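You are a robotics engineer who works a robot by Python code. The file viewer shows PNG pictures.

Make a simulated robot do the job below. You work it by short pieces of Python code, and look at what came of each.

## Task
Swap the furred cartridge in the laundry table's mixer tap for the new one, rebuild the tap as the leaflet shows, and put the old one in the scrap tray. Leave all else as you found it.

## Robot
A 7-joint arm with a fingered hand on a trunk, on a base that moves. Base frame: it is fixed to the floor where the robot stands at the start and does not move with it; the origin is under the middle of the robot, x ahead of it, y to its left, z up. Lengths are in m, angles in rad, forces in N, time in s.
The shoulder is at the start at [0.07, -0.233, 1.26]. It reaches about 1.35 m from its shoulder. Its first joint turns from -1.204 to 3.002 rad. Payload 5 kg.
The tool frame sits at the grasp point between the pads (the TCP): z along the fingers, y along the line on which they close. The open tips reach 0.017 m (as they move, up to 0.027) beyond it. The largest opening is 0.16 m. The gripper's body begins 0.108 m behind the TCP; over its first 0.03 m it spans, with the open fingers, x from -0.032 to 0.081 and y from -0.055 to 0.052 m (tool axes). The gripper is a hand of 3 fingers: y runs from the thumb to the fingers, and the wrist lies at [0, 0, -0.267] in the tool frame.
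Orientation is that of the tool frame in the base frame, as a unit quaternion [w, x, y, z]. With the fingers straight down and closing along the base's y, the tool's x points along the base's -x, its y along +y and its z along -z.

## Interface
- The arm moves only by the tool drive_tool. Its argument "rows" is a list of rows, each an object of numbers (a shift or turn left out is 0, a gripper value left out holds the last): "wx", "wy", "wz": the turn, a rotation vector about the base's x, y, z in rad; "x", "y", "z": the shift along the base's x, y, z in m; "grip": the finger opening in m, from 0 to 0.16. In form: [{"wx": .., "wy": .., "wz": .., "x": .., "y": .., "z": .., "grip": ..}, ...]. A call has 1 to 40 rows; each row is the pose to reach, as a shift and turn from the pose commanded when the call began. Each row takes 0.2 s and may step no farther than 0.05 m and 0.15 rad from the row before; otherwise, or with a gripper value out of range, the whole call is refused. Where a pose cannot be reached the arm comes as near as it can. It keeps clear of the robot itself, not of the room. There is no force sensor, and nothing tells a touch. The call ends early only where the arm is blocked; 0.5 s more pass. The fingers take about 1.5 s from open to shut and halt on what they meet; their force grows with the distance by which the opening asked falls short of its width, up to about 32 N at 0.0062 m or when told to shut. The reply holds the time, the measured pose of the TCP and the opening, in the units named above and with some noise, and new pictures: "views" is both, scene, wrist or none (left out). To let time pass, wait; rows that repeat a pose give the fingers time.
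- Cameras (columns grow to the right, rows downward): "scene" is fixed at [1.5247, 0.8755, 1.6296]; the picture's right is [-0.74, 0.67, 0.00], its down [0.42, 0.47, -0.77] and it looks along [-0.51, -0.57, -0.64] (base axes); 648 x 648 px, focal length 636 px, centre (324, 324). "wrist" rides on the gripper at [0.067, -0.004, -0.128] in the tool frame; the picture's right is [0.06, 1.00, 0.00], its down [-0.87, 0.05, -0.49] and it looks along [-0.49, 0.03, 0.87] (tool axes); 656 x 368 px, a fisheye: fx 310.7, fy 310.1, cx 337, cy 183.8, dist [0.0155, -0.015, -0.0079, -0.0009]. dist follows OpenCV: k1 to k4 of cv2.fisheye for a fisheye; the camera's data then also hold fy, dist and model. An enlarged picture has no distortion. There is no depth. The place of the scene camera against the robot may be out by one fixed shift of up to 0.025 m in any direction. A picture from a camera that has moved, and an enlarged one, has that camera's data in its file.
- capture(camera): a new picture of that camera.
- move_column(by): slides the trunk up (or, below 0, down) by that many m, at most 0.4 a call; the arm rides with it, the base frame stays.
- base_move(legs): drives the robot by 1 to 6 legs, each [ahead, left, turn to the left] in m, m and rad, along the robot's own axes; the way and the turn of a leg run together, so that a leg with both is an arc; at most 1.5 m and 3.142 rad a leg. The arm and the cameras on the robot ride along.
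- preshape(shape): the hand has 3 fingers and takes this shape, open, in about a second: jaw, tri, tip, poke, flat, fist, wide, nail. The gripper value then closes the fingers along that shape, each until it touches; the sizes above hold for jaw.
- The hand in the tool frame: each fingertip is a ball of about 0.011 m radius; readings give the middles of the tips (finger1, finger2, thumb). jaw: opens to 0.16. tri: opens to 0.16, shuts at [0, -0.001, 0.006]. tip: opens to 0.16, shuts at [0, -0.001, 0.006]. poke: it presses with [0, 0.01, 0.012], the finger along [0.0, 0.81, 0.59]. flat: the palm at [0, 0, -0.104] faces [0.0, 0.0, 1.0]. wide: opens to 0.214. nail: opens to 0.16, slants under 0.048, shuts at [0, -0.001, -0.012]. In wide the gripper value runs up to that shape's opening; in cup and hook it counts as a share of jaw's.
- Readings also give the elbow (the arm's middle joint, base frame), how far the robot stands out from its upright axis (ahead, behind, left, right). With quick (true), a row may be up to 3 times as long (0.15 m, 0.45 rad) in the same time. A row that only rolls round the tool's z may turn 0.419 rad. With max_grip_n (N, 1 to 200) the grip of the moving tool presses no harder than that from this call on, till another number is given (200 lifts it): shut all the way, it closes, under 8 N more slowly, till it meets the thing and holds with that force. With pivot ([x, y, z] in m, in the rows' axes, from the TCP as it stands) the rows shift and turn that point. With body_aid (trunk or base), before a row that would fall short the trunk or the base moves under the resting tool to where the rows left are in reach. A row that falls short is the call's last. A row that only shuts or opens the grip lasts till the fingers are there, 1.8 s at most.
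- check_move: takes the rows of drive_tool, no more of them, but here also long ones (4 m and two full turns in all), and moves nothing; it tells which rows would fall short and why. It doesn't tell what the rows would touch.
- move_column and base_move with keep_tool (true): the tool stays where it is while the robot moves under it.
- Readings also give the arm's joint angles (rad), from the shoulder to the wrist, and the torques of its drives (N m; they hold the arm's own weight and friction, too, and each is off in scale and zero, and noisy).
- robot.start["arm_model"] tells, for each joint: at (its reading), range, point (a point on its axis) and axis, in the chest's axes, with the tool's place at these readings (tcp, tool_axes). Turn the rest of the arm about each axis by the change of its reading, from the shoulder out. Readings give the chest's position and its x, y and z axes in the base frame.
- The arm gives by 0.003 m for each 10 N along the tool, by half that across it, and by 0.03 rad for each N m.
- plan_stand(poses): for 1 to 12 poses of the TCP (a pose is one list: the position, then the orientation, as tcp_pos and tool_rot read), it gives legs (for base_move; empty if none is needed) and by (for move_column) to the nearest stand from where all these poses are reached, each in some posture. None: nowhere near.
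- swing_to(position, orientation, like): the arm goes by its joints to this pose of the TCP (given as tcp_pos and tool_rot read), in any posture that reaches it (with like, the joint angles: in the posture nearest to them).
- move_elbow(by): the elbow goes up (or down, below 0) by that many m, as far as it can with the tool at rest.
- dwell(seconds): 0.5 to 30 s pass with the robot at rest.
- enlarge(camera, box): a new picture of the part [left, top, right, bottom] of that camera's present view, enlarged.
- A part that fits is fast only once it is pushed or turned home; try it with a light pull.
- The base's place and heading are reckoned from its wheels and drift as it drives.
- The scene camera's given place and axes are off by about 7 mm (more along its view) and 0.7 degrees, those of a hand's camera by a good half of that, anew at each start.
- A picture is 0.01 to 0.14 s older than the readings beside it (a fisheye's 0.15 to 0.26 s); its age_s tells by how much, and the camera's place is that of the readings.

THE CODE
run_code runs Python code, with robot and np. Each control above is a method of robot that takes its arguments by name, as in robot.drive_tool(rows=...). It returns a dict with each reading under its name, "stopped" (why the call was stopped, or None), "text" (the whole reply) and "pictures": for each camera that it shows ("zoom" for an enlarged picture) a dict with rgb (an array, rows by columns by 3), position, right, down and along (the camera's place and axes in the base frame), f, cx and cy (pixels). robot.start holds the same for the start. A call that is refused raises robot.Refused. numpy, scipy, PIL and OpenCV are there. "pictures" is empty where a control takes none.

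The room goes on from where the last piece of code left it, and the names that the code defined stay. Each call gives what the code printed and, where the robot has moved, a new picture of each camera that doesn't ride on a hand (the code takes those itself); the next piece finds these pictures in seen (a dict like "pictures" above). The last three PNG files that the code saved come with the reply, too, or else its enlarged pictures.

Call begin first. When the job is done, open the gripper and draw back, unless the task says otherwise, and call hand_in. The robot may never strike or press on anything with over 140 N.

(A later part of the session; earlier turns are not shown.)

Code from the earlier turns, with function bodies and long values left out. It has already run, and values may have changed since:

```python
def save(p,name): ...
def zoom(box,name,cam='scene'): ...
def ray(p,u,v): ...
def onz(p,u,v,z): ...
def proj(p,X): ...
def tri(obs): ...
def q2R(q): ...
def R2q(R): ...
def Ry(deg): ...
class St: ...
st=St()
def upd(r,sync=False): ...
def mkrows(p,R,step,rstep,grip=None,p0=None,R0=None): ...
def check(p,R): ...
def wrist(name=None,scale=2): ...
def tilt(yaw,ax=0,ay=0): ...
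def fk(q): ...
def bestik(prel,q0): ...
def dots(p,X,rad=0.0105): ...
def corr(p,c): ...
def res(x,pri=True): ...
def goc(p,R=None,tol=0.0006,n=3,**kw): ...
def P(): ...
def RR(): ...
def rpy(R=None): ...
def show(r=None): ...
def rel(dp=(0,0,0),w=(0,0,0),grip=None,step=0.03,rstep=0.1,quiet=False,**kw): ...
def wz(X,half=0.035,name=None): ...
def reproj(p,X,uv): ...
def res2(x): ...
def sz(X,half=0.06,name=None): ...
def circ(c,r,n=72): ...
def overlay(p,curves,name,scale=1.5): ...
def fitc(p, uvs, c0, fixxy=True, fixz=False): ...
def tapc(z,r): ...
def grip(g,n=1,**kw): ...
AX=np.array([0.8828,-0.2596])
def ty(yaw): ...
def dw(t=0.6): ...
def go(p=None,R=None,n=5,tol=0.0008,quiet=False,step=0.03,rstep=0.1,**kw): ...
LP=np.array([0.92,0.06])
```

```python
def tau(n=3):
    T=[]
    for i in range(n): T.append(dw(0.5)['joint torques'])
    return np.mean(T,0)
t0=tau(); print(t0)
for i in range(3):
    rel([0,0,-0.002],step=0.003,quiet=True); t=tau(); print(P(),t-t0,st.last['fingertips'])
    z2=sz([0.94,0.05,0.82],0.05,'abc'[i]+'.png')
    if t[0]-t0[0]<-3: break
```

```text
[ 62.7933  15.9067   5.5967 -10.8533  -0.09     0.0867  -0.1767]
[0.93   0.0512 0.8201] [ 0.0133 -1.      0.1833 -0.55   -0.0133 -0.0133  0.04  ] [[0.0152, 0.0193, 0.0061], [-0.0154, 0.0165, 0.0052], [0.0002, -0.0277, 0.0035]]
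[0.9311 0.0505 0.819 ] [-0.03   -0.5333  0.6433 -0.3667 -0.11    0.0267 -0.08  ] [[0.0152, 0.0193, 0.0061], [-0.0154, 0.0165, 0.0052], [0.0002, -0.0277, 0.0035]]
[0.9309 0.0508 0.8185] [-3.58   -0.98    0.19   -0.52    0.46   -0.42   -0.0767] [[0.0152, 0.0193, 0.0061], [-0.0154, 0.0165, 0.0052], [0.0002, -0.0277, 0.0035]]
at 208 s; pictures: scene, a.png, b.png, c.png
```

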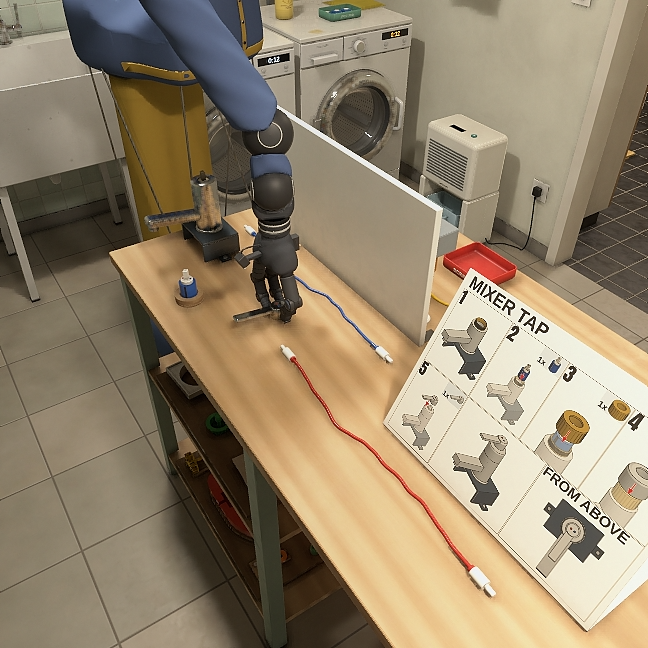

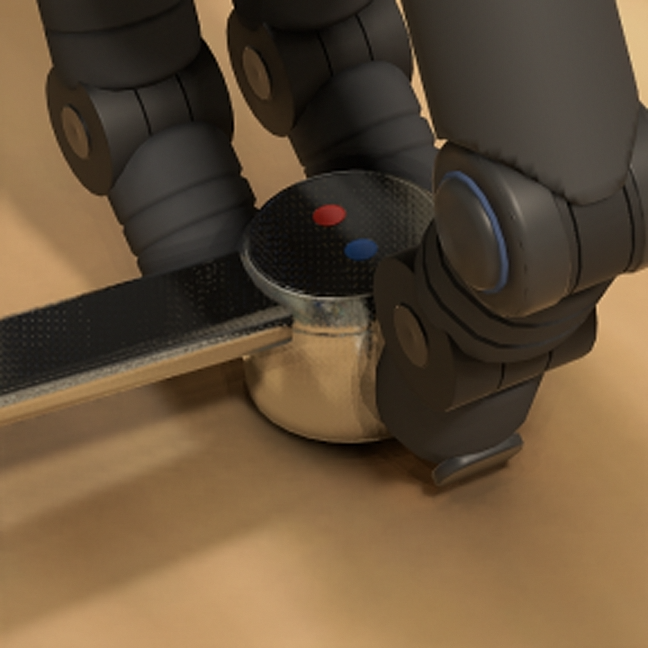

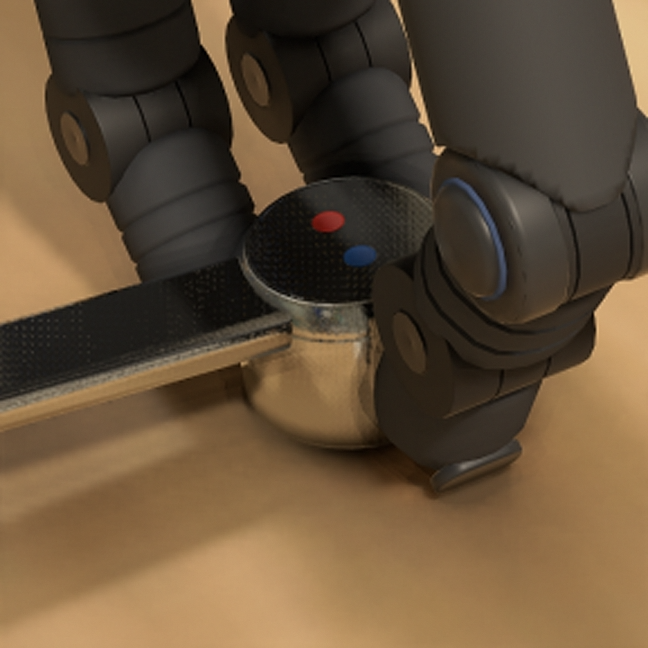

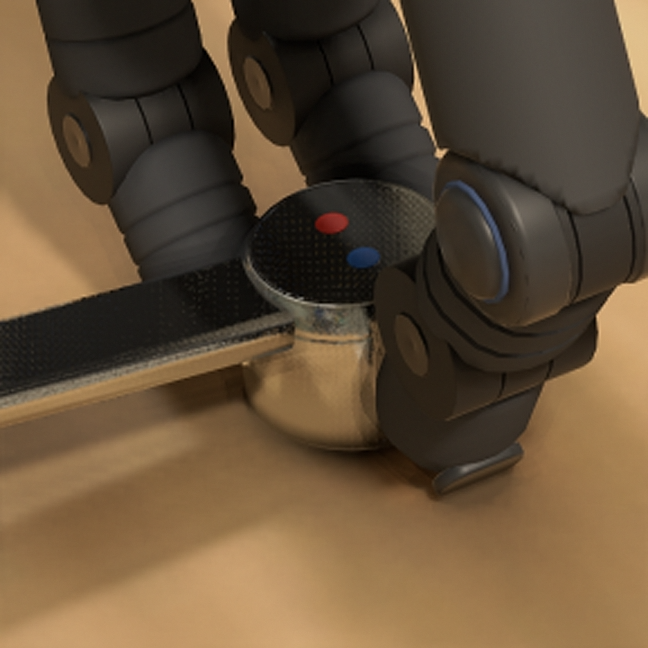

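```python
rel([0,0,0.0015]); LEVP=dict(p=P(),R=RR())
grip(0.036,2); grip(0.06,2)
sz([0.95,0.05,0.82],0.08,'a.png')
rel([0,0,0.05],step=0.015)
z=wz([0.93,0.05,0.826],0.06,'b.png'); sz([0.96,0.05,0.82],0.08,'c.png')
```

```text
t 208.1 tcp [0.9295, 0.05, 0.8186] rpy [ -0.01   0.11 171.05] gap 0.027 stop None | q [-1.096, 2.389, 0.204, 1.562, -0.545, 0.34, -0.389] tau [63.04, 14.87, 5.64, -10.78, 0.09, -0.06, -0.28]
grip 0.036 gap 0.0352 tips [[0.015, 0.0224, 0.0063], [-0.0154, 0.0218, 0.0064], [0.0001, -0.0322, 0.003]] tcp [0.9294, 0.05, 0.8188] None
grip 0.06 gap 0.0605 tips [[0.0153, 0.0408, 0.0063], [-0.0145, 0.0399, 0.0061], [-0.0001, -0.0417, 0.005]] tcp [0.9294, 0.0501, 0.819] None
t 212.4 tcp [0.9296, 0.0507, 0.8685] rpy [  0.     0.   171.05] gap 0.0604 stop None | q [-1.0, 2.386, 0.18, 1.604, -0.586, 0.368, -0.396] tau [60.35, 17.43, 6.84, -11.72, -0.31, 0.04, -0.26]
at 212 s; pictures: scene, a.png, b.png, c.png
```

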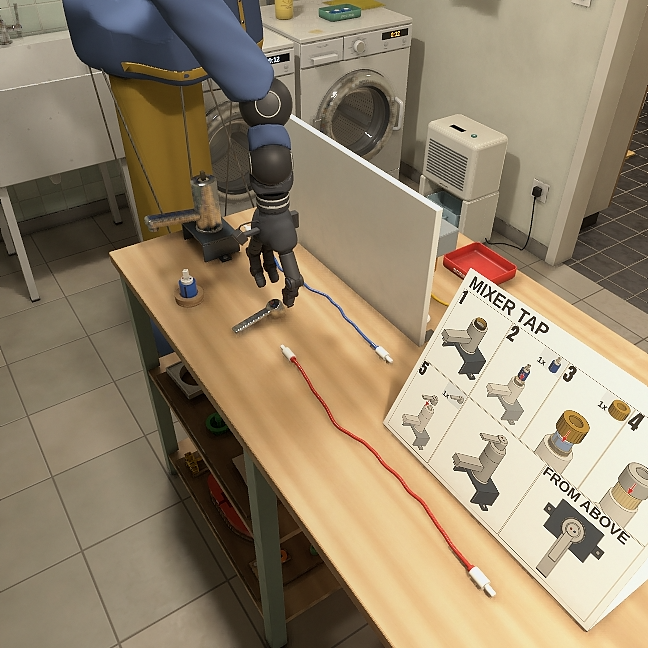

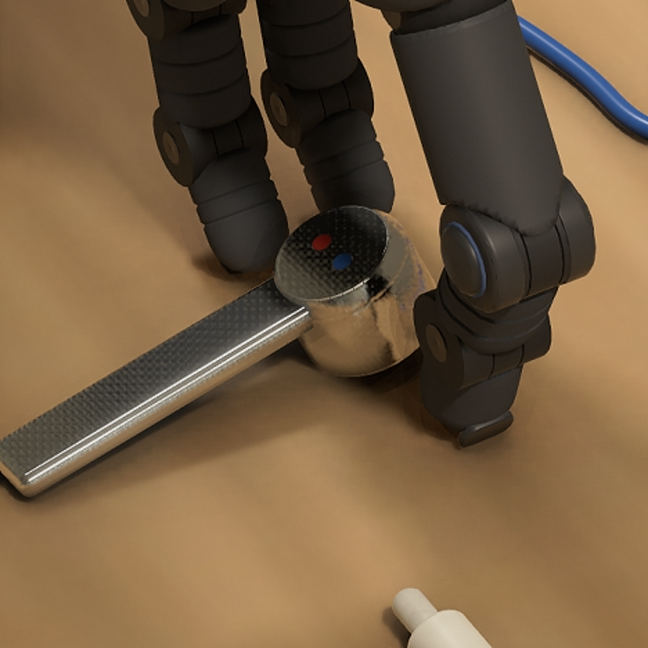

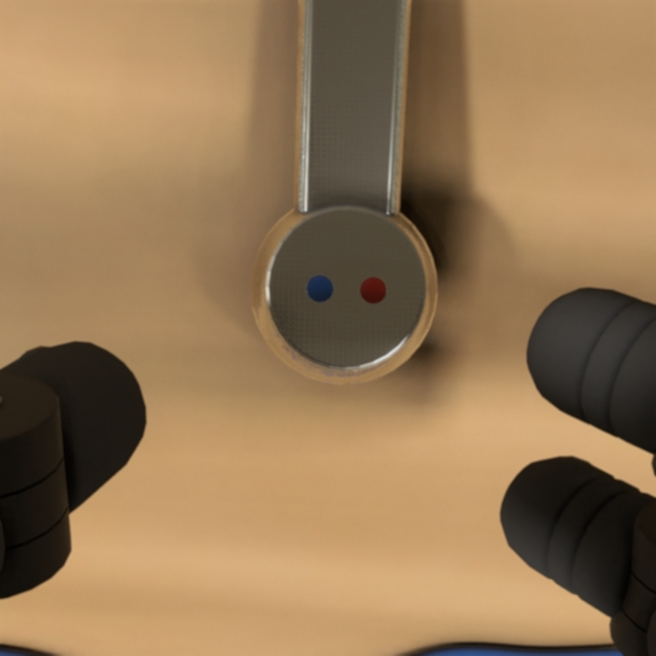

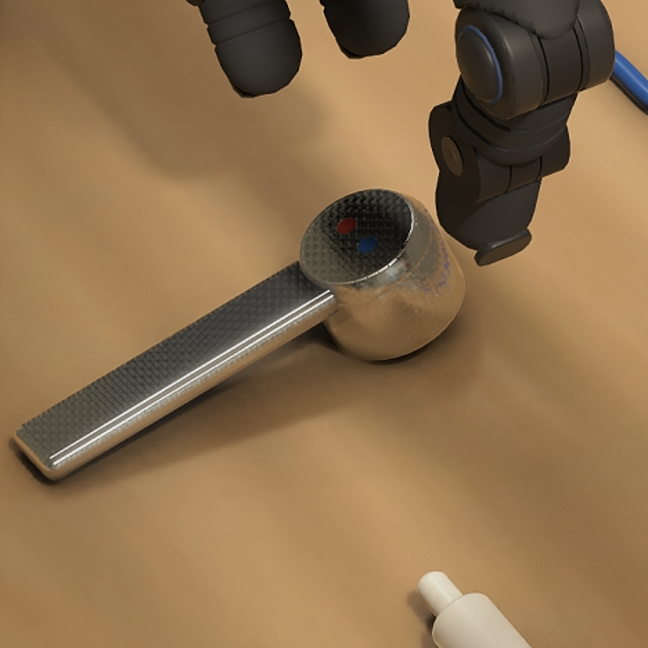

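```python
go([0.93,0.03,1.06],Ry(171),n=0,quiet=True)
grip(0.09,1)
V=[]
for i,(yaw,z) in enumerate([(171,1.04),(81,1.04),(261,1.04)]):
    go([*AX,z],Ry(yaw),n=2); dw(0.5)
    V.append(wz([*AX,0.98],0.04,'abc'[i]+'.png'))
Sv=sz([*AX,0.96],0.06,'z.png')
for i in range(3): save(V[i],'abc'[i]+'.png')
```

```text
grip 0.09 gap 0.0893 tips [[0.0146, 0.055, 0.0063], [-0.0151, 0.055, 0.0069], [-0.0001, -0.0571, 0.0051]] tcp [0.9294, 0.0302, 1.0589] None
t 218.3 tcp [0.885, -0.2579, 1.0403] rpy [ -0.11  -0.01 170.94] gap 0.0893 stop None | q [-0.269, 2.183, -0.024, 2.398, -0.918, 0.161, -0.182] tau [26.69, 29.9, 8.03, -9.38, -0.14, 0.26, -0.31]
t 223.3 tcp [0.8816, -0.2594, 1.0383] rpy [ 0.15  0.17 80.99] gap 0.0893 stop None | q [-0.271, 2.147, 0.005, 2.398, -0.963, 0.161, 1.388] tau [27.88, 30.98, 7.75, -8.49, 0.07, 0.17, -0.23]
t 229.5 tcp [0.885, -0.2596, 1.0418] rpy [ -0.33  -0.16 -14.59] gap 0.0893 stop None | q [-0.555, 1.78, 0.567, 2.384, -1.449, 0.124, 3.026] tau [27.55, 30.98, 11.34, -8.08, -0.25, 0.05, -0.36]
at 230 s; pictures: scene, a.png, b.png, c.png
```

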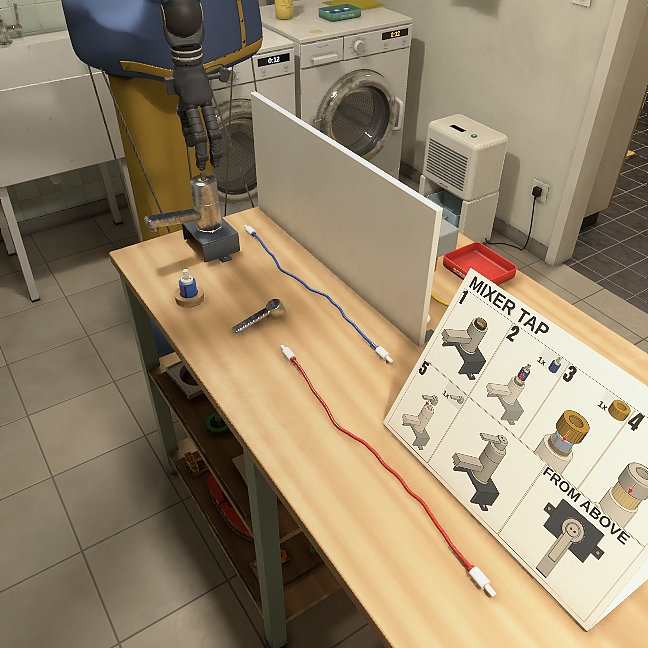

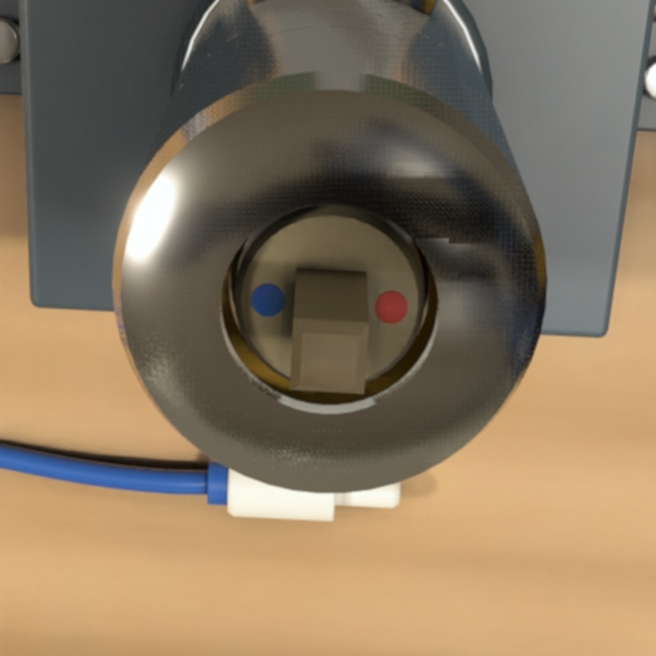

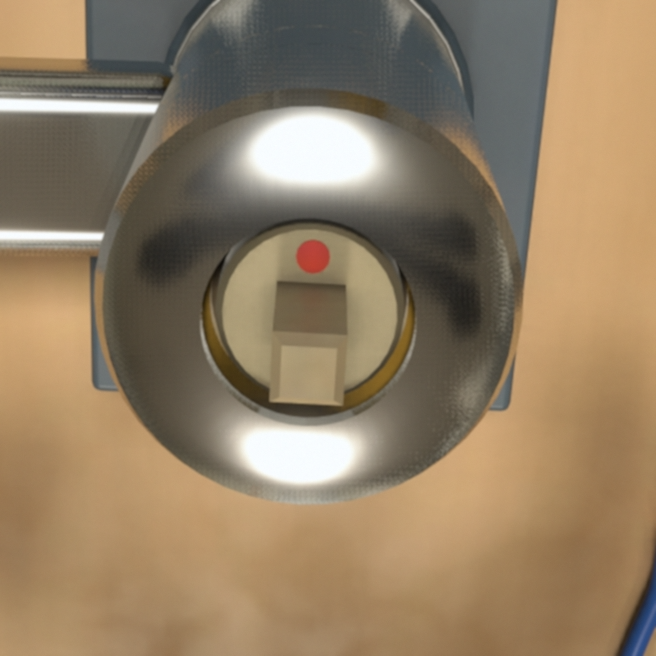

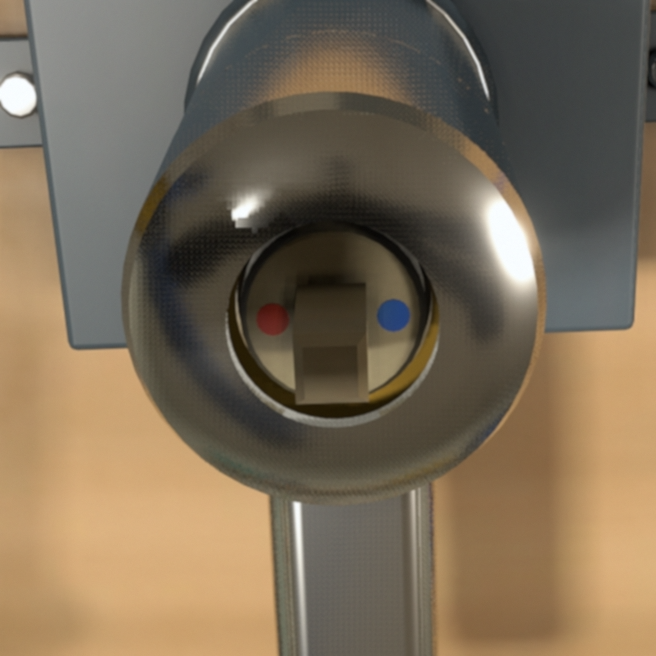

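```python
stem,e=tri([(V[0],329,359),(V[1],308,372),(V[2],330,373)]); print('stem',stem,e)
rd,e=tri([(V[0],391,306),(V[1],313,256),(V[2],272,319)]); print('red',rd,e)
bl,e=tri([(V[0],267,300),(V[2],393,315)]); print('blue',bl,e)
for k,(v,r_,b_) in enumerate([(V[0],(391,306),(267,300)),(V[2],(272,319),(393,315))]):
    d=onz(v,*b_,rd[2])-onz(v,*r_,rd[2]); print(np.degrees(np.arctan2(d[1],d[0]))-90,np.linalg.norm(d))
def yawnow():
    y=rpy()[2]; q7=st.last['joint angles'][6]; est=160-np.degrees(q7)
    return y+360*np.round((est-y)/360)
def goy(p,yaw,**kw):
    """vertical tool, yaw taken the right way round"""
    p=P() if p is None else np.array(p,float)
    while abs(yaw-yawnow())>150:
        f=120/abs(yaw-yawnow()); go(P()+(p-P())*f,Ry(yawnow()+np.sign(yaw-yawnow())*120),n=0,quiet=True,**{k:v for k,v in kw.items() if k in('step','rstep')})
    return go(p,Ry(yaw),**kw)
rel(w=[0,0,0.5]); 
r=upd(robot.move_elbow(by=0.1),True); show()
goy([*AX,1.04],171)
overlay(Sv,[circ([*stem[:2],z],r) for z,r in((0.971,0.014),(0.967,0.0275),(0.937,0.0275),(0.921,0.0275))]+[stem[None]],'a.png')
```

```text
stem [ 0.8844 -0.2597  0.9881] [0.0003 0.0012 0.001 ]
red [ 0.883  -0.2676  0.9672] [0.0003 0.0013 0.001 ]
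blue [ 0.8849 -0.2517  0.9666] [0.0003 0.0003]
-8.562986943890792 0.016295581432173706
-9.100266939407419 0.01622151527557074
t 231.5 tcp [0.8862, -0.2592, 1.0417] rpy [-0.36 -0.07 14.01] gap 0.0893 stop None | q [-0.332, 1.929, 0.232, 2.389, -1.25, 0.143, 2.539] tau [24.98, 32.22, 11.41, -8.3, 0.1, 0.08, -0.18]
t 232.7 tcp [0.8869, -0.2591, 1.0394] rpy [-0.45  0.06 13.89] gap 0.0893 stop None | q [-0.267, 2.11, 0.033, 2.393, -1.019, 0.166, 2.552] tau [28.6, 31.8, 8.44, -9.33, -0.18, 0.19, -0.29]
t 239.5 tcp [0.8825, -0.2593, 1.04] rpy [  0.24  -0.1  171.17] gap 0.0893 stop None | q [-0.269, 2.173, -0.012, 2.398, -0.934, 0.164, -0.182] tau [27.62, 31.06, 9.43, -9.99, -0.16, 0.25, -0.1]
at 240 s; pictures: scene, a.png
```

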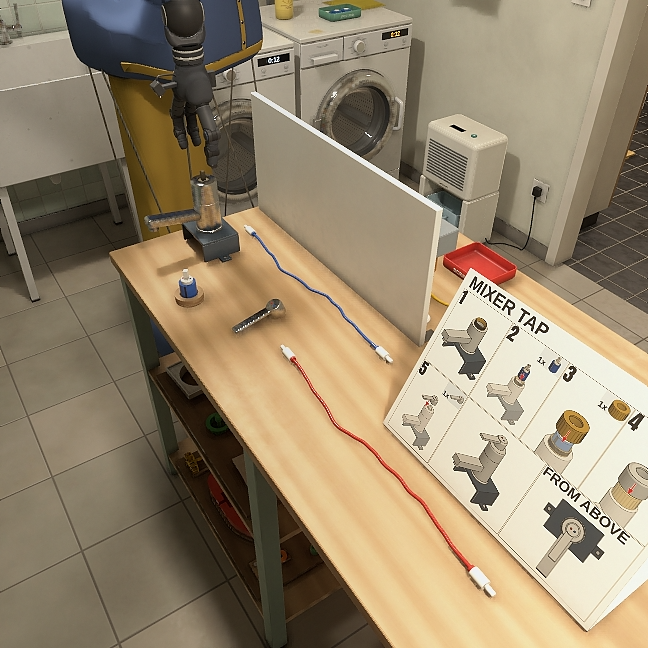

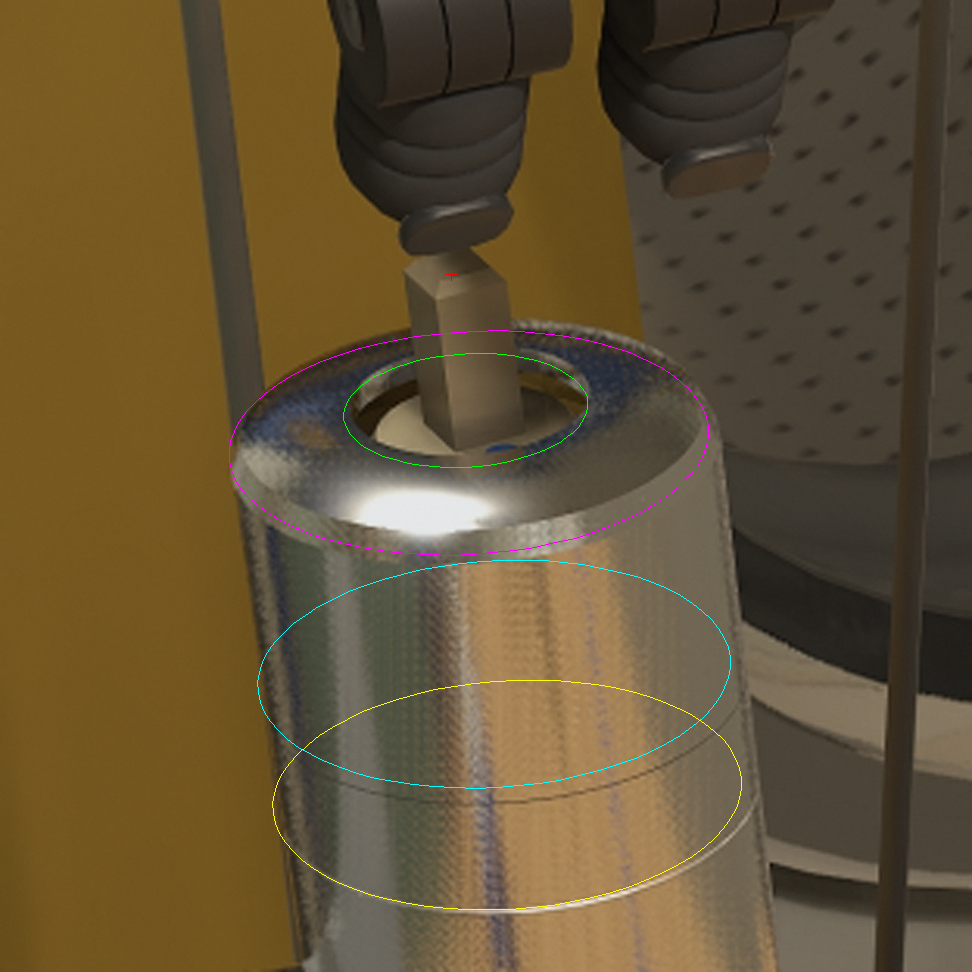

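```python
AX=np.array([0.8840,-0.2597])
def intool(X): return RR().inv().apply(np.array(X)-P())
def fit_tips(tips=None):
    t=np.array(tips or st.last['fingertips'])[:,:2]
    A=np.c_[2*t,np.ones(3)]; x=np.linalg.solve(A,(t**2).sum(1)); return x[:2],np.sqrt(x[2]+x[:2]@x[:2])-0.011
def heldxy():
    c,r=fit_tips(); z=np.mean(np.array(st.last['fingertips'])[:,2]); return P()+RR().apply([c[0],c[1],z]),r
xy=AX+0.002*ty(171)
goy([*xy,1.0],171,n=2,step=0.015)
goy([*xy,0.961],171,step=0.01)
grip(0.0,2,max_grip_n=8); print(heldxy())
grip(0.0,2,max_grip_n=20); print(heldxy())
COV0=dict(p=P(),R=RR(),pic=wz([*AX,0.97],0.05,'a.png')); t0=tau(2)
for i in range(3):
    rel([0,0,0.003],step=0.002,quiet=True); print(P(),tau(2)-t0,st.last['fingertips'])
sz([*AX,0.96],0.07,'b.png')
```

```text
t 241.8 tcp [0.8844, -0.2622, 0.9987] rpy [ -0.21  -0.25 170.71] gap 0.0893 stop None | q [-0.354, 2.138, -0.012, 2.395, -0.909, 0.073, -0.187] tau [28.16, 30.34, 9.26, -7.0, -0.31, -0.06, -0.24]
t 245.5 tcp [0.8824, -0.263, 0.9602] rpy [  0.03  -0.34 171.28] gap 0.0893 stop None | q [-0.464, 2.126, 0.005, 2.375, -0.864, 0.003, -0.206] tau [31.08, 29.68, 7.17, -7.45, -0.1, -0.01, -0.28]
grip 0.0 gap 0.0498 tips [[0.0155, 0.0325, 0.0062], [-0.0148, 0.0314, 0.0058], [0.0001, -0.041, 0.0044]] tcp [0.8825, -0.2631, 0.9599] None
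(array([ 0.8845, -0.2604,  0.9544]), np.float64(0.027075690189519688))
grip 0.0 gap 0.0486 tips [[0.0155, 0.0305, 0.0053], [-0.0153, 0.0304, 0.0061], [0.0008, -0.04, 0.0051]] tcp [0.8825, -0.2631, 0.9597] None
(array([ 0.8831, -0.2601,  0.9542]), np.float64(0.025910535002993906))
[ 0.8832 -0.2611  0.9641] [-0.99   0.045  0.42  -0.935  0.37   0.28  -0.065] [[0.0155, 0.0305, 0.0053], [-0.0153, 0.0304, 0.0061], [0.0008, -0.04, 0.0051]]
[ 0.8828 -0.2615  0.9671] [ 0.415 -0.795  0.085  0.27   0.31   0.345 -0.01 ] [[0.0155, 0.0305, 0.0053], [-0.0153, 0.0304, 0.0061], [0.0008, -0.04, 0.0051]]
[ 0.8832 -0.2619  0.9699] [-1.125 -0.305  0.01  -0.61   0.33   0.295 -0.005] [[0.0155, 0.0305, 0.0053], [-0.0153, 0.0304, 0.0061], [0.0008, -0.04, 0.0051]]
at 255 s; pictures: scene, a.png, b.png
```

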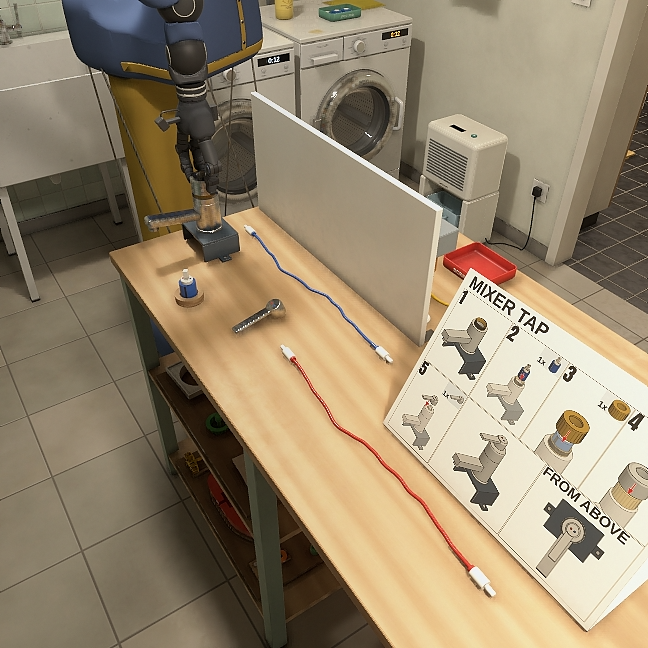

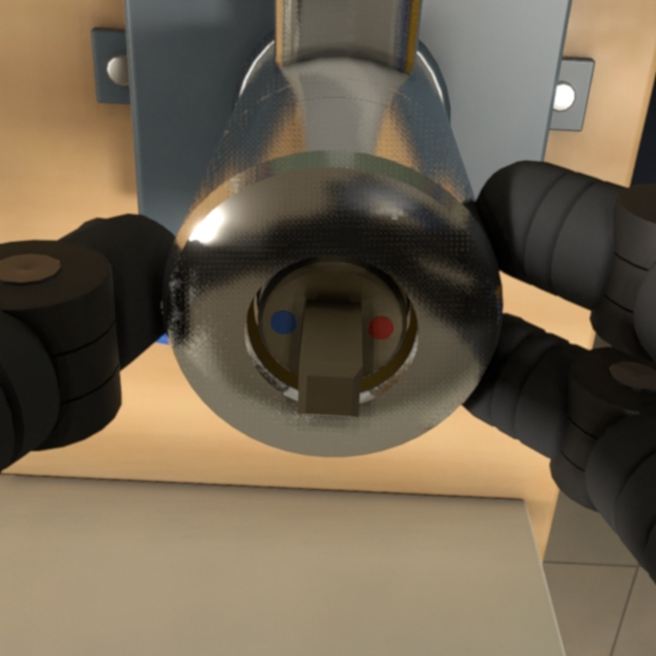

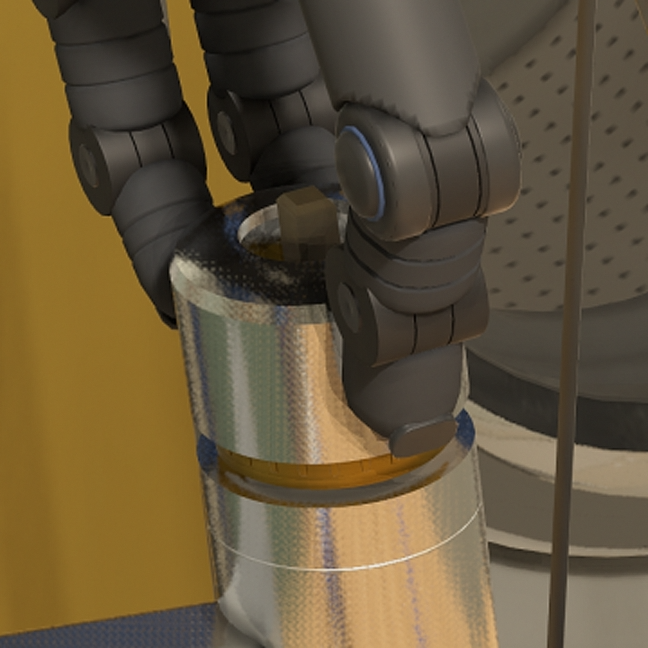

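```python
rel([0,0,0.03],step=0.005)
rel([0,0,0.045],step=0.012)
sz([*AX,0.97],0.06,'a.png')
def down_to_touch(zmin,stp=0.002,thr=2.5,n=2):
    t0=tau(3)
    while P()[2]>zmin:
        z0=P()[2]; rel([0,0,-stp],quiet=True); t=tau(n)-t0; print('  ',P(),t.round(2))
        if t[0]+0.5*t[1]<-thr*1.3 or st.last['stopped']: return True
    return False
goy([0.895,-0.06,1.04],171,n=0)
goy([0.895,-0.06,0.833],171,n=3,step=0.025)
print(down_to_touch(0.820))
sz([0.895,-0.06,0.82],0.06,'b.png')
```

```text
t 256.6 tcp [0.8814, -0.262, 0.9984] rpy [  0.03  -0.34 171.28] gap 0.0486 stop None | q [-0.367, 2.145, -0.007, 2.393, -0.899, 0.075, -0.19] tau [29.29, 30.61, 9.03, -8.69, -0.22, 0.31, -0.21]
t 257.9 tcp [0.8819, -0.2621, 1.0435] rpy [  0.03  -0.34 171.28] gap 0.0486 stop None | q [-0.25, 2.171, -0.021, 2.407, -0.935, 0.169, -0.183] tau [28.12, 30.71, 7.63, -8.3, -0.09, 0.21, -0.14]
t 259.9 tcp [0.8974, -0.0591, 1.0413] rpy [ -0.14   0.33 170.71] gap 0.0488 stop None | q [-0.579, 2.297, 0.168, 1.951, -0.866, 0.351, -0.346] tau [46.14, 27.08, 9.57, -10.97, -0.25, 0.62, -0.17]
t 264.1 tcp [0.8944, -0.0605, 0.8348] rpy [  0.45   0.15 170.71] gap 0.0488 stop None | q [-0.984, 2.286, 0.229, 1.852, -0.653, 0.148, -0.332] tau [54.5, 17.58, 7.43, -9.52, -0.08, 0.16, -0.17]
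   [ 0.8958 -0.06    0.8332] [-0.18  0.34  0.58  0.66 -0.13 -0.07  0.04]
   [ 0.8955 -0.0593  0.8308] [-0.53 -0.03  1.01  0.56 -0.04  0.07 -0.01]
   [ 0.8958 -0.0581  0.8275] [-0.9  -0.2  -0.1   0.34 -0.12  0.03  0.11]
   [ 0.8969 -0.0587  0.827 ] [ 0.15 -0.61 -0.06  0.76 -0.04  0.07  0.03]
   [ 0.8959 -0.0578  0.8255] [ 0.4  -0.08  0.12  0.16 -0.14  0.03  0.02]
   [ 0.8954 -0.0591  0.8241] [-2.78 -1.02 -0.24  0.05  0.34 -0.26  0.05]
True
at 275 s; pictures: scene, a.png, b.png
```

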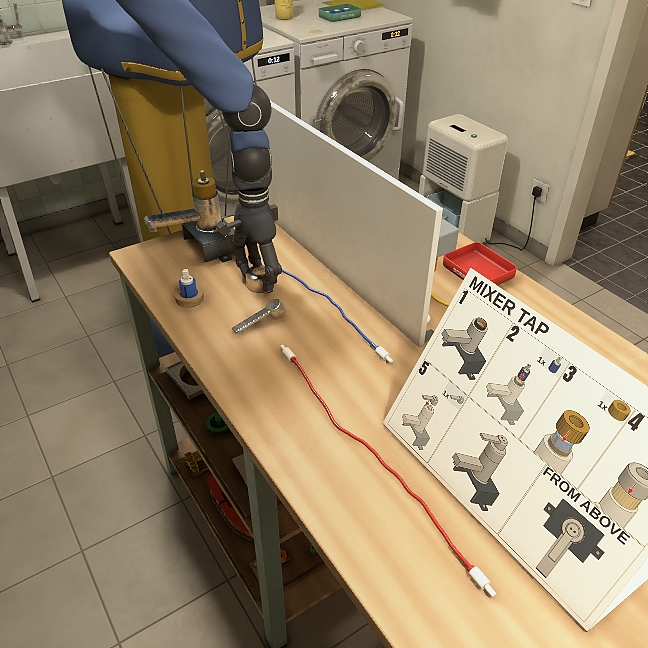

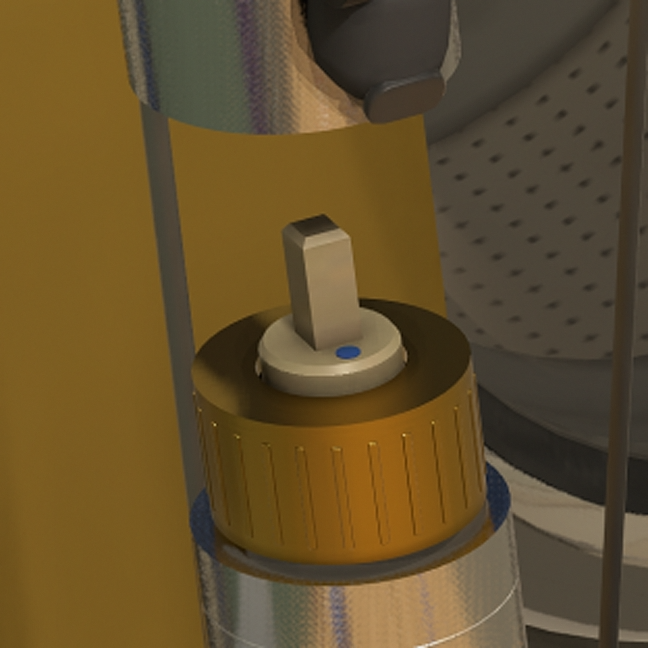

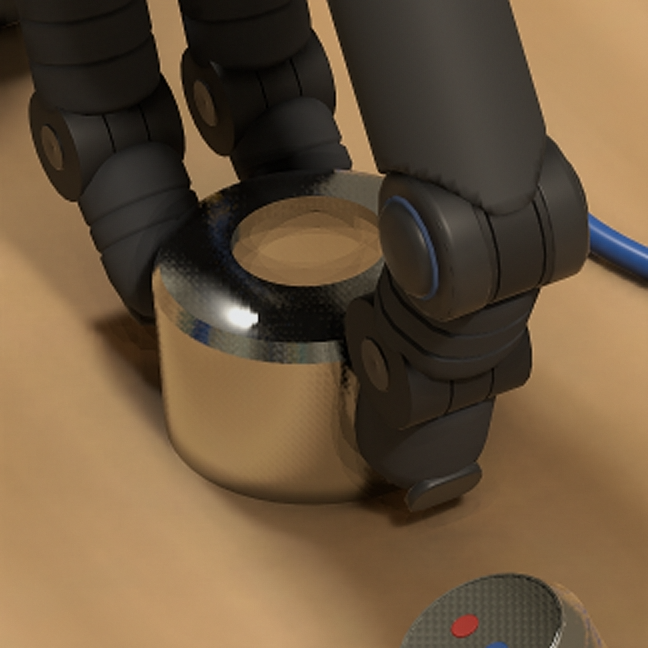

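```python
rel([0,0,0.001]); COVP=dict(p=P(),R=RR(),c=heldxy()[0])
grip(0.058,2); grip(0.075,2)
rel([0,0,0.06],step=0.015)
COVP['pic']=wz([*COVP['c'][:2],0.837],0.05,'a.png')
goy([0.895,-0.08,1.04],171,n=0,quiet=True)
goy([*AX,1.04],171)
NUT0w=wz([*AX,0.965],0.04,'b.png')
NUT0s=sz([*AX,0.96],0.045,'z.png')
overlay(NUT0s,[circ([*AX,z],r) for z,r in((0.961,0.024),(0.938,0.024),(0.935,0.028),(0.967,0.012))],'c.png')
```

```text
t 275.2 tcp [0.8958, -0.0592, 0.8243] rpy [  0.33   0.14 170.71] gap 0.0488 stop None | q [-1.005, 2.288, 0.232, 1.841, -0.639, 0.141, -0.335] tau [51.45, 16.49, 6.37, -8.4, -0.39, -0.16, -0.36]
grip 0.058 gap 0.0591 tips [[0.015, 0.0378, 0.0066], [-0.0148, 0.0381, 0.0056], [0.0006, -0.0416, 0.0049]] tcp [0.8958, -0.0589, 0.8239] None
grip 0.075 gap 0.0741 tips [[0.0157, 0.0481, 0.0053], [-0.015, 0.0478, 0.0068], [0.0005, -0.0497, 0.0051]] tcp [0.8958, -0.0588, 0.8239] None
t 278.8 tcp [0.897, -0.0585, 0.8837] rpy [  0.46   0.04 170.71] gap 0.0741 stop None | q [-0.88, 2.279, 0.206, 1.887, -0.703, 0.19, -0.333] tau [51.49, 21.52, 8.24, -8.44, -0.32, 0.17, -0.25]
t 286.6 tcp [0.885, -0.2571, 1.0404] rpy [ -0.33  -0.25 171.17] gap 0.0742 stop None | q [-0.264, 2.159, -0.014, 2.398, -0.941, 0.155, -0.19] tau [27.78, 31.74, 8.48, -8.26, -0.03, 0.06, -0.29]
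at 287 s; pictures: scene, b.png, z.png, c.png
```

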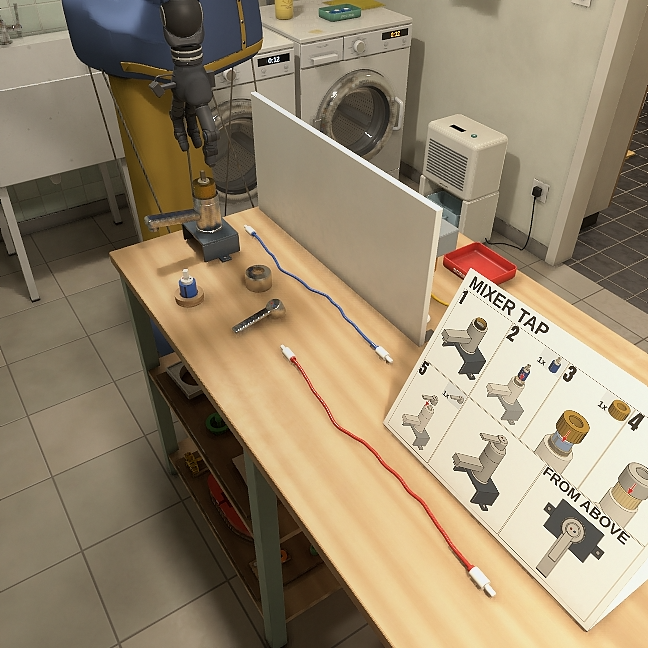

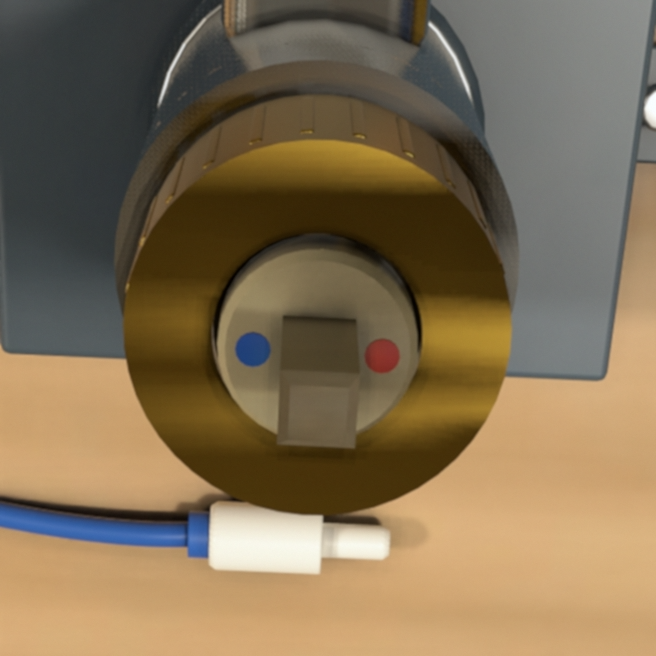

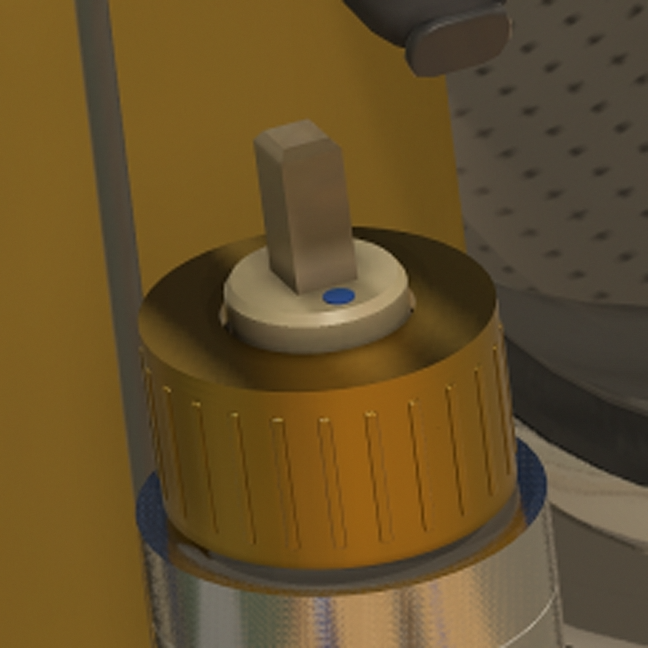

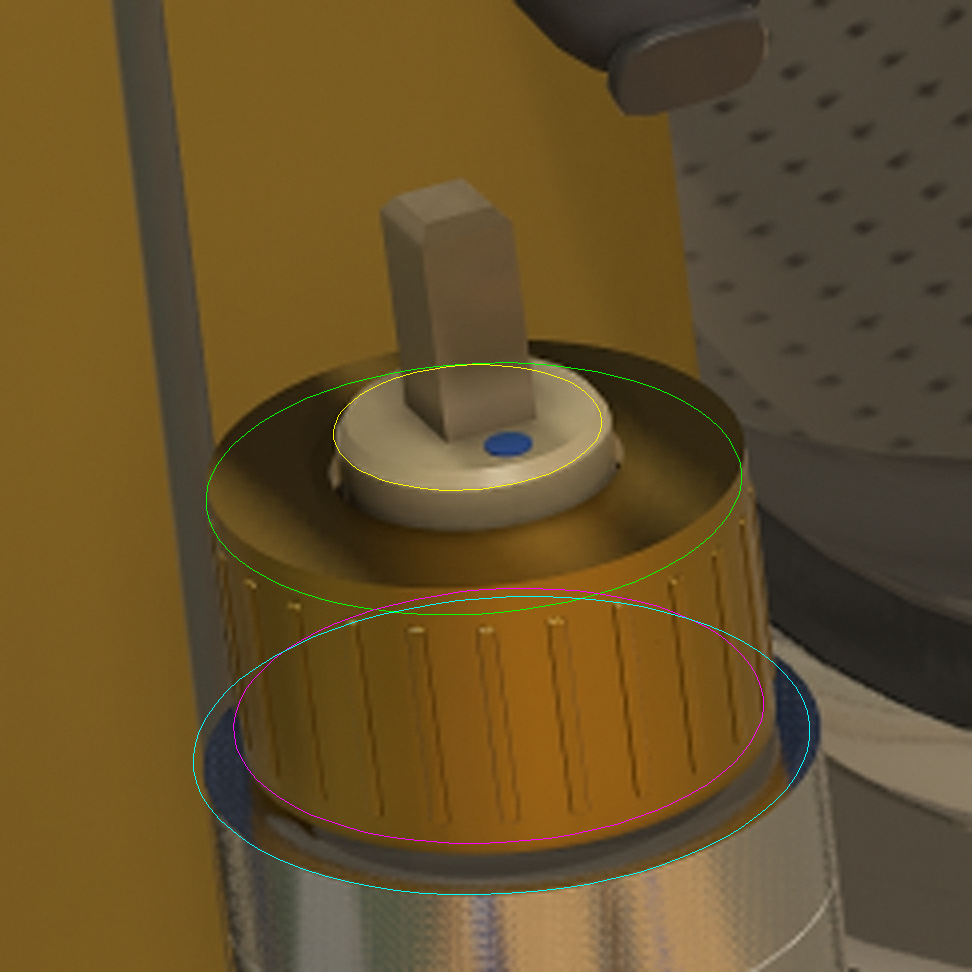

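```python
goy([*AX,1.02],25,n=0,quiet=True)
xy=AX+0.003*ty(25)
goy([*xy,0.99],25,n=2,step=0.015,quiet=True)
goy([*xy,0.957],25,step=0.01,n=6)
grip(0.0,2,max_grip_n=8); print(heldxy())
grip(0.0,2,max_grip_n=32); print(heldxy())
def turn(deg,dz=0,rstep=0.1,dxy=(0,0)):
    c=heldxy()[0]; piv=np.r_[(c-P())[:2],0]
    r=rel([dxy[0],dxy[1],dz],[0,0,np.radians(deg)],rstep=rstep,quiet=True,pivot=[float(v) for v in piv])
    c,rad=heldxy(); print('yaw %.1f'%yawnow(),'tcp',P(),'c',c,'r %.4f'%rad,'tilt',rpy()[:2].round(2),'tau',r['joint torques'],'gap',r['finger_gap'])
    return r
N0=wz([*AX,0.96],0.04,'a.png')
for i in range(3): turn(10,rstep=0.05)
wz([*AX,0.96],0.04,'b.png'); sz([*AX,0.96],0.045,'c.png')
```

```text
t 298.3 tcp [0.8816, -0.2574, 0.9564] rpy [-0.16 -0.2  25.07] gap 0.0742 stop None | q [-0.503, 2.072, 0.082, 2.361, -0.942, -0.007, 2.346] tau [32.57, 29.38, 8.17, -6.58, 0.04, -0.13, -0.28]
grip 0.0 gap 0.042 tips [[0.015, 0.0251, 0.0059], [-0.015, 0.0263, 0.0059], [-0.0003, -0.0382, 0.0042]] tcp [0.8817, -0.2572, 0.9562] None
(array([ 0.8847, -0.2607,  0.9509]), np.float64(0.022730547761802573))
grip 0.0 gap 0.0401 tips [[0.0148, 0.0241, 0.0061], [-0.0147, 0.026, 0.0056], [-0.0005, -0.0358, 0.0038]] tcp [0.8813, -0.2567, 0.9566] None
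(array([ 0.8844, -0.2592,  0.9514]), np.float64(0.021260208103381414))
yaw 34.9 tcp [ 0.8808 -0.2571  0.9567] c [ 0.8843 -0.259   0.9515] r 0.0213 tilt [0.14 0.07] tau [32.62, 28.99, 8.81, -5.68, 0.74, 0.81, 0.02] gap 0.0395
yaw 45.0 tcp [ 0.8821 -0.2569  0.9559] c [ 0.8859 -0.2581  0.9507] r 0.0213 tilt [ 0.38 -0.28] tau [31.01, 29.76, 8.35, -7.68, -1.38, -0.01, -0.03] gap 0.0394
yaw 54.9 tcp [ 0.8816 -0.2573  0.956 ] c [ 0.8855 -0.2579  0.9508] r 0.0213 tilt [0.21 0.15] tau [31.73, 30.89, 9.05, -6.16, -0.19, 0.01, -0.29] gap 0.0395
at 305 s; pictures: scene, a.png, b.png, c.png
```

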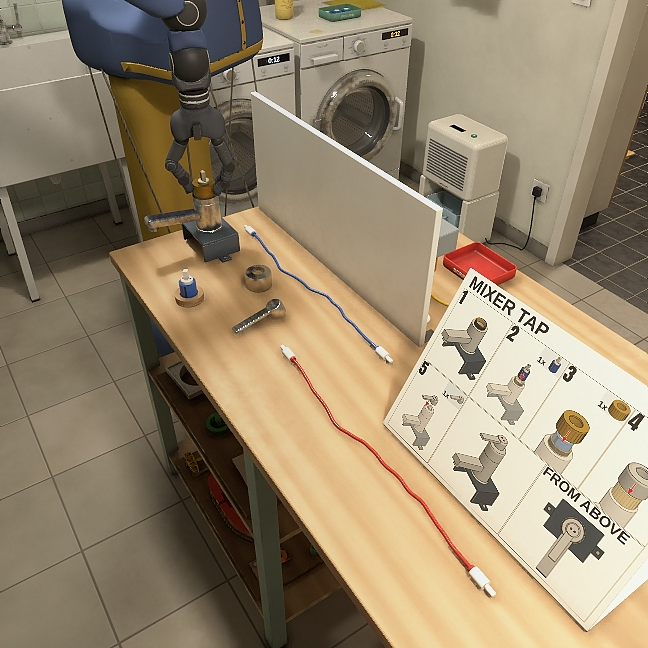

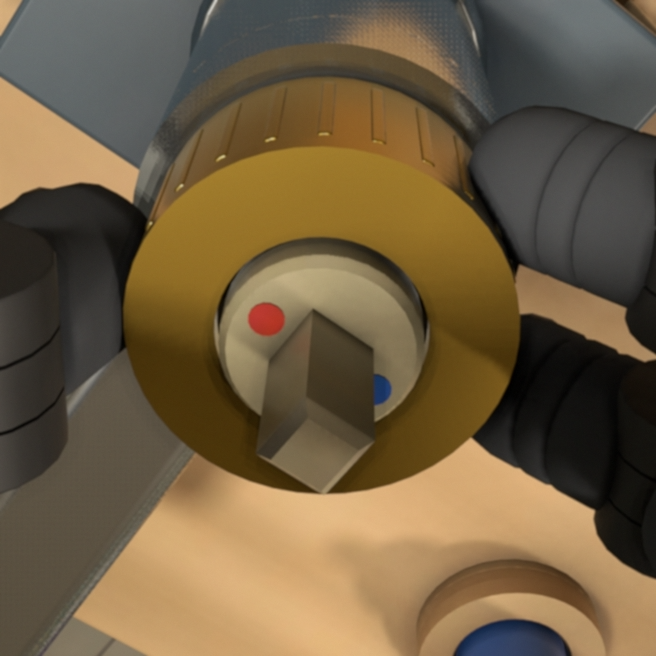

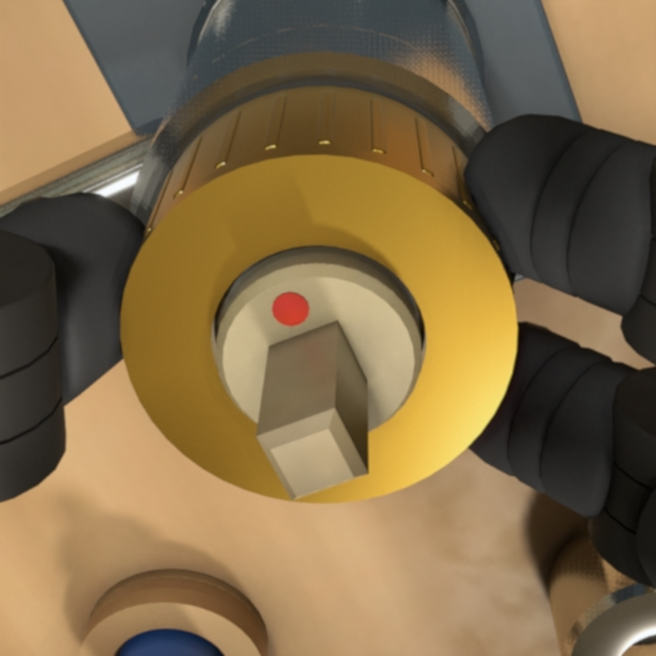

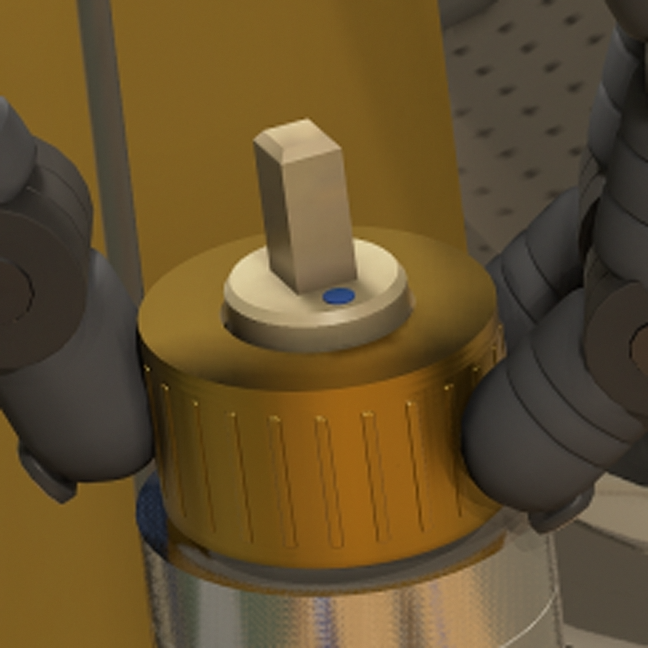

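```python
grip(0.0,1,max_grip_n=20)
for i in range(4): turn(30,dz=0.0002)
sz([*AX,0.96],0.045,'a.png')
for i in range(4): turn(30,dz=0.0002)
wz([*AX,0.96],0.04,'b.png'); sz([*AX,0.96],0.045,'c.png'); show()
```

```text
grip 0.0 gap 0.0395 tips [[0.0148, 0.0241, 0.0061], [-0.0147, 0.026, 0.0056], [0.0006, -0.0368, 0.0037]] tcp [0.8817, -0.2569, 0.9569] None
yaw 85.1 tcp [ 0.8811 -0.2604  0.9567] c [ 0.885  -0.2589  0.9515] r 0.0215 tilt [ 0.25 -0.07] tau [29.66, 30.81, 7.26, -5.12, -1.59, 1.36, -0.33] gap 0.0398
yaw 115.2 tcp [ 0.8821 -0.2613  0.9568] c [ 0.885  -0.2579  0.9518] r 0.0217 tilt [ 0.16 -0.04] tau [29.5, 27.64, 5.46, -5.87, -1.38, 1.12, -0.23] gap 0.0392
yaw 144.7 tcp [ 0.8838 -0.2639  0.9566] c [ 0.8846 -0.2595  0.9516] r 0.0217 tilt [ 0.25 -0.4 ] tau [29.14, 30.85, 6.73, -6.44, -3.05, 0.13, -0.3] gap 0.0394
yaw 175.0 tcp [ 0.8854 -0.263   0.9572] c [ 0.8852 -0.2585  0.9512] r 0.0214 tilt [ 0.25 -0.45] tau [30.43, 30.91, 5.3, -7.32, -4.08, -0.23, -0.19] gap 0.0389
yaw 205.2 tcp [ 0.8877 -0.2627  0.9579] c [ 0.8845 -0.2584  0.9524] r 0.0218 tilt [-0.02 -0.11] tau [32.41, 30.44, 5.67, -7.46, -3.33, -0.64, -0.19] gap 0.0388
yaw 235.0 tcp [ 0.8904 -0.2611  0.9576] c [ 0.8855 -0.259   0.9521] r 0.0218 tilt [-0.11 -0.2 ] tau [32.09, 30.67, 5.46, -8.79, -3.53, -1.41, -0.16] gap 0.0388
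yaw 264.9 tcp [ 0.8892 -0.258   0.9568] c [ 0.8833 -0.2603  0.9511] r 0.0215 tilt [-0.24 -0.09] tau [34.33, 29.59, 6.13, -9.7, -2.79, -1.77, -0.13] gap 0.0388
yaw 295.2 tcp [ 0.8873 -0.2556  0.9579] c [ 0.8827 -0.2597  0.9525] r 0.0211 tilt [-0.04 -0.16] tau [33.43, 29.72, 6.3, -8.51, -2.49, -1.36, -0.32] gap 0.0387
t 317.8 tcp [0.8873, -0.2556, 0.9579] rpy [ -0.04  -0.16 -64.84] gap 0.0387 stop None | q [-0.475, 2.227, -0.075, 2.36, -0.735, 0.017, -2.372] tau [33.43, 29.72, 6.3, -8.51, -2.49, -1.36, -0.32]
at 318 s; pictures: scene, a.png, b.png, c.png
```

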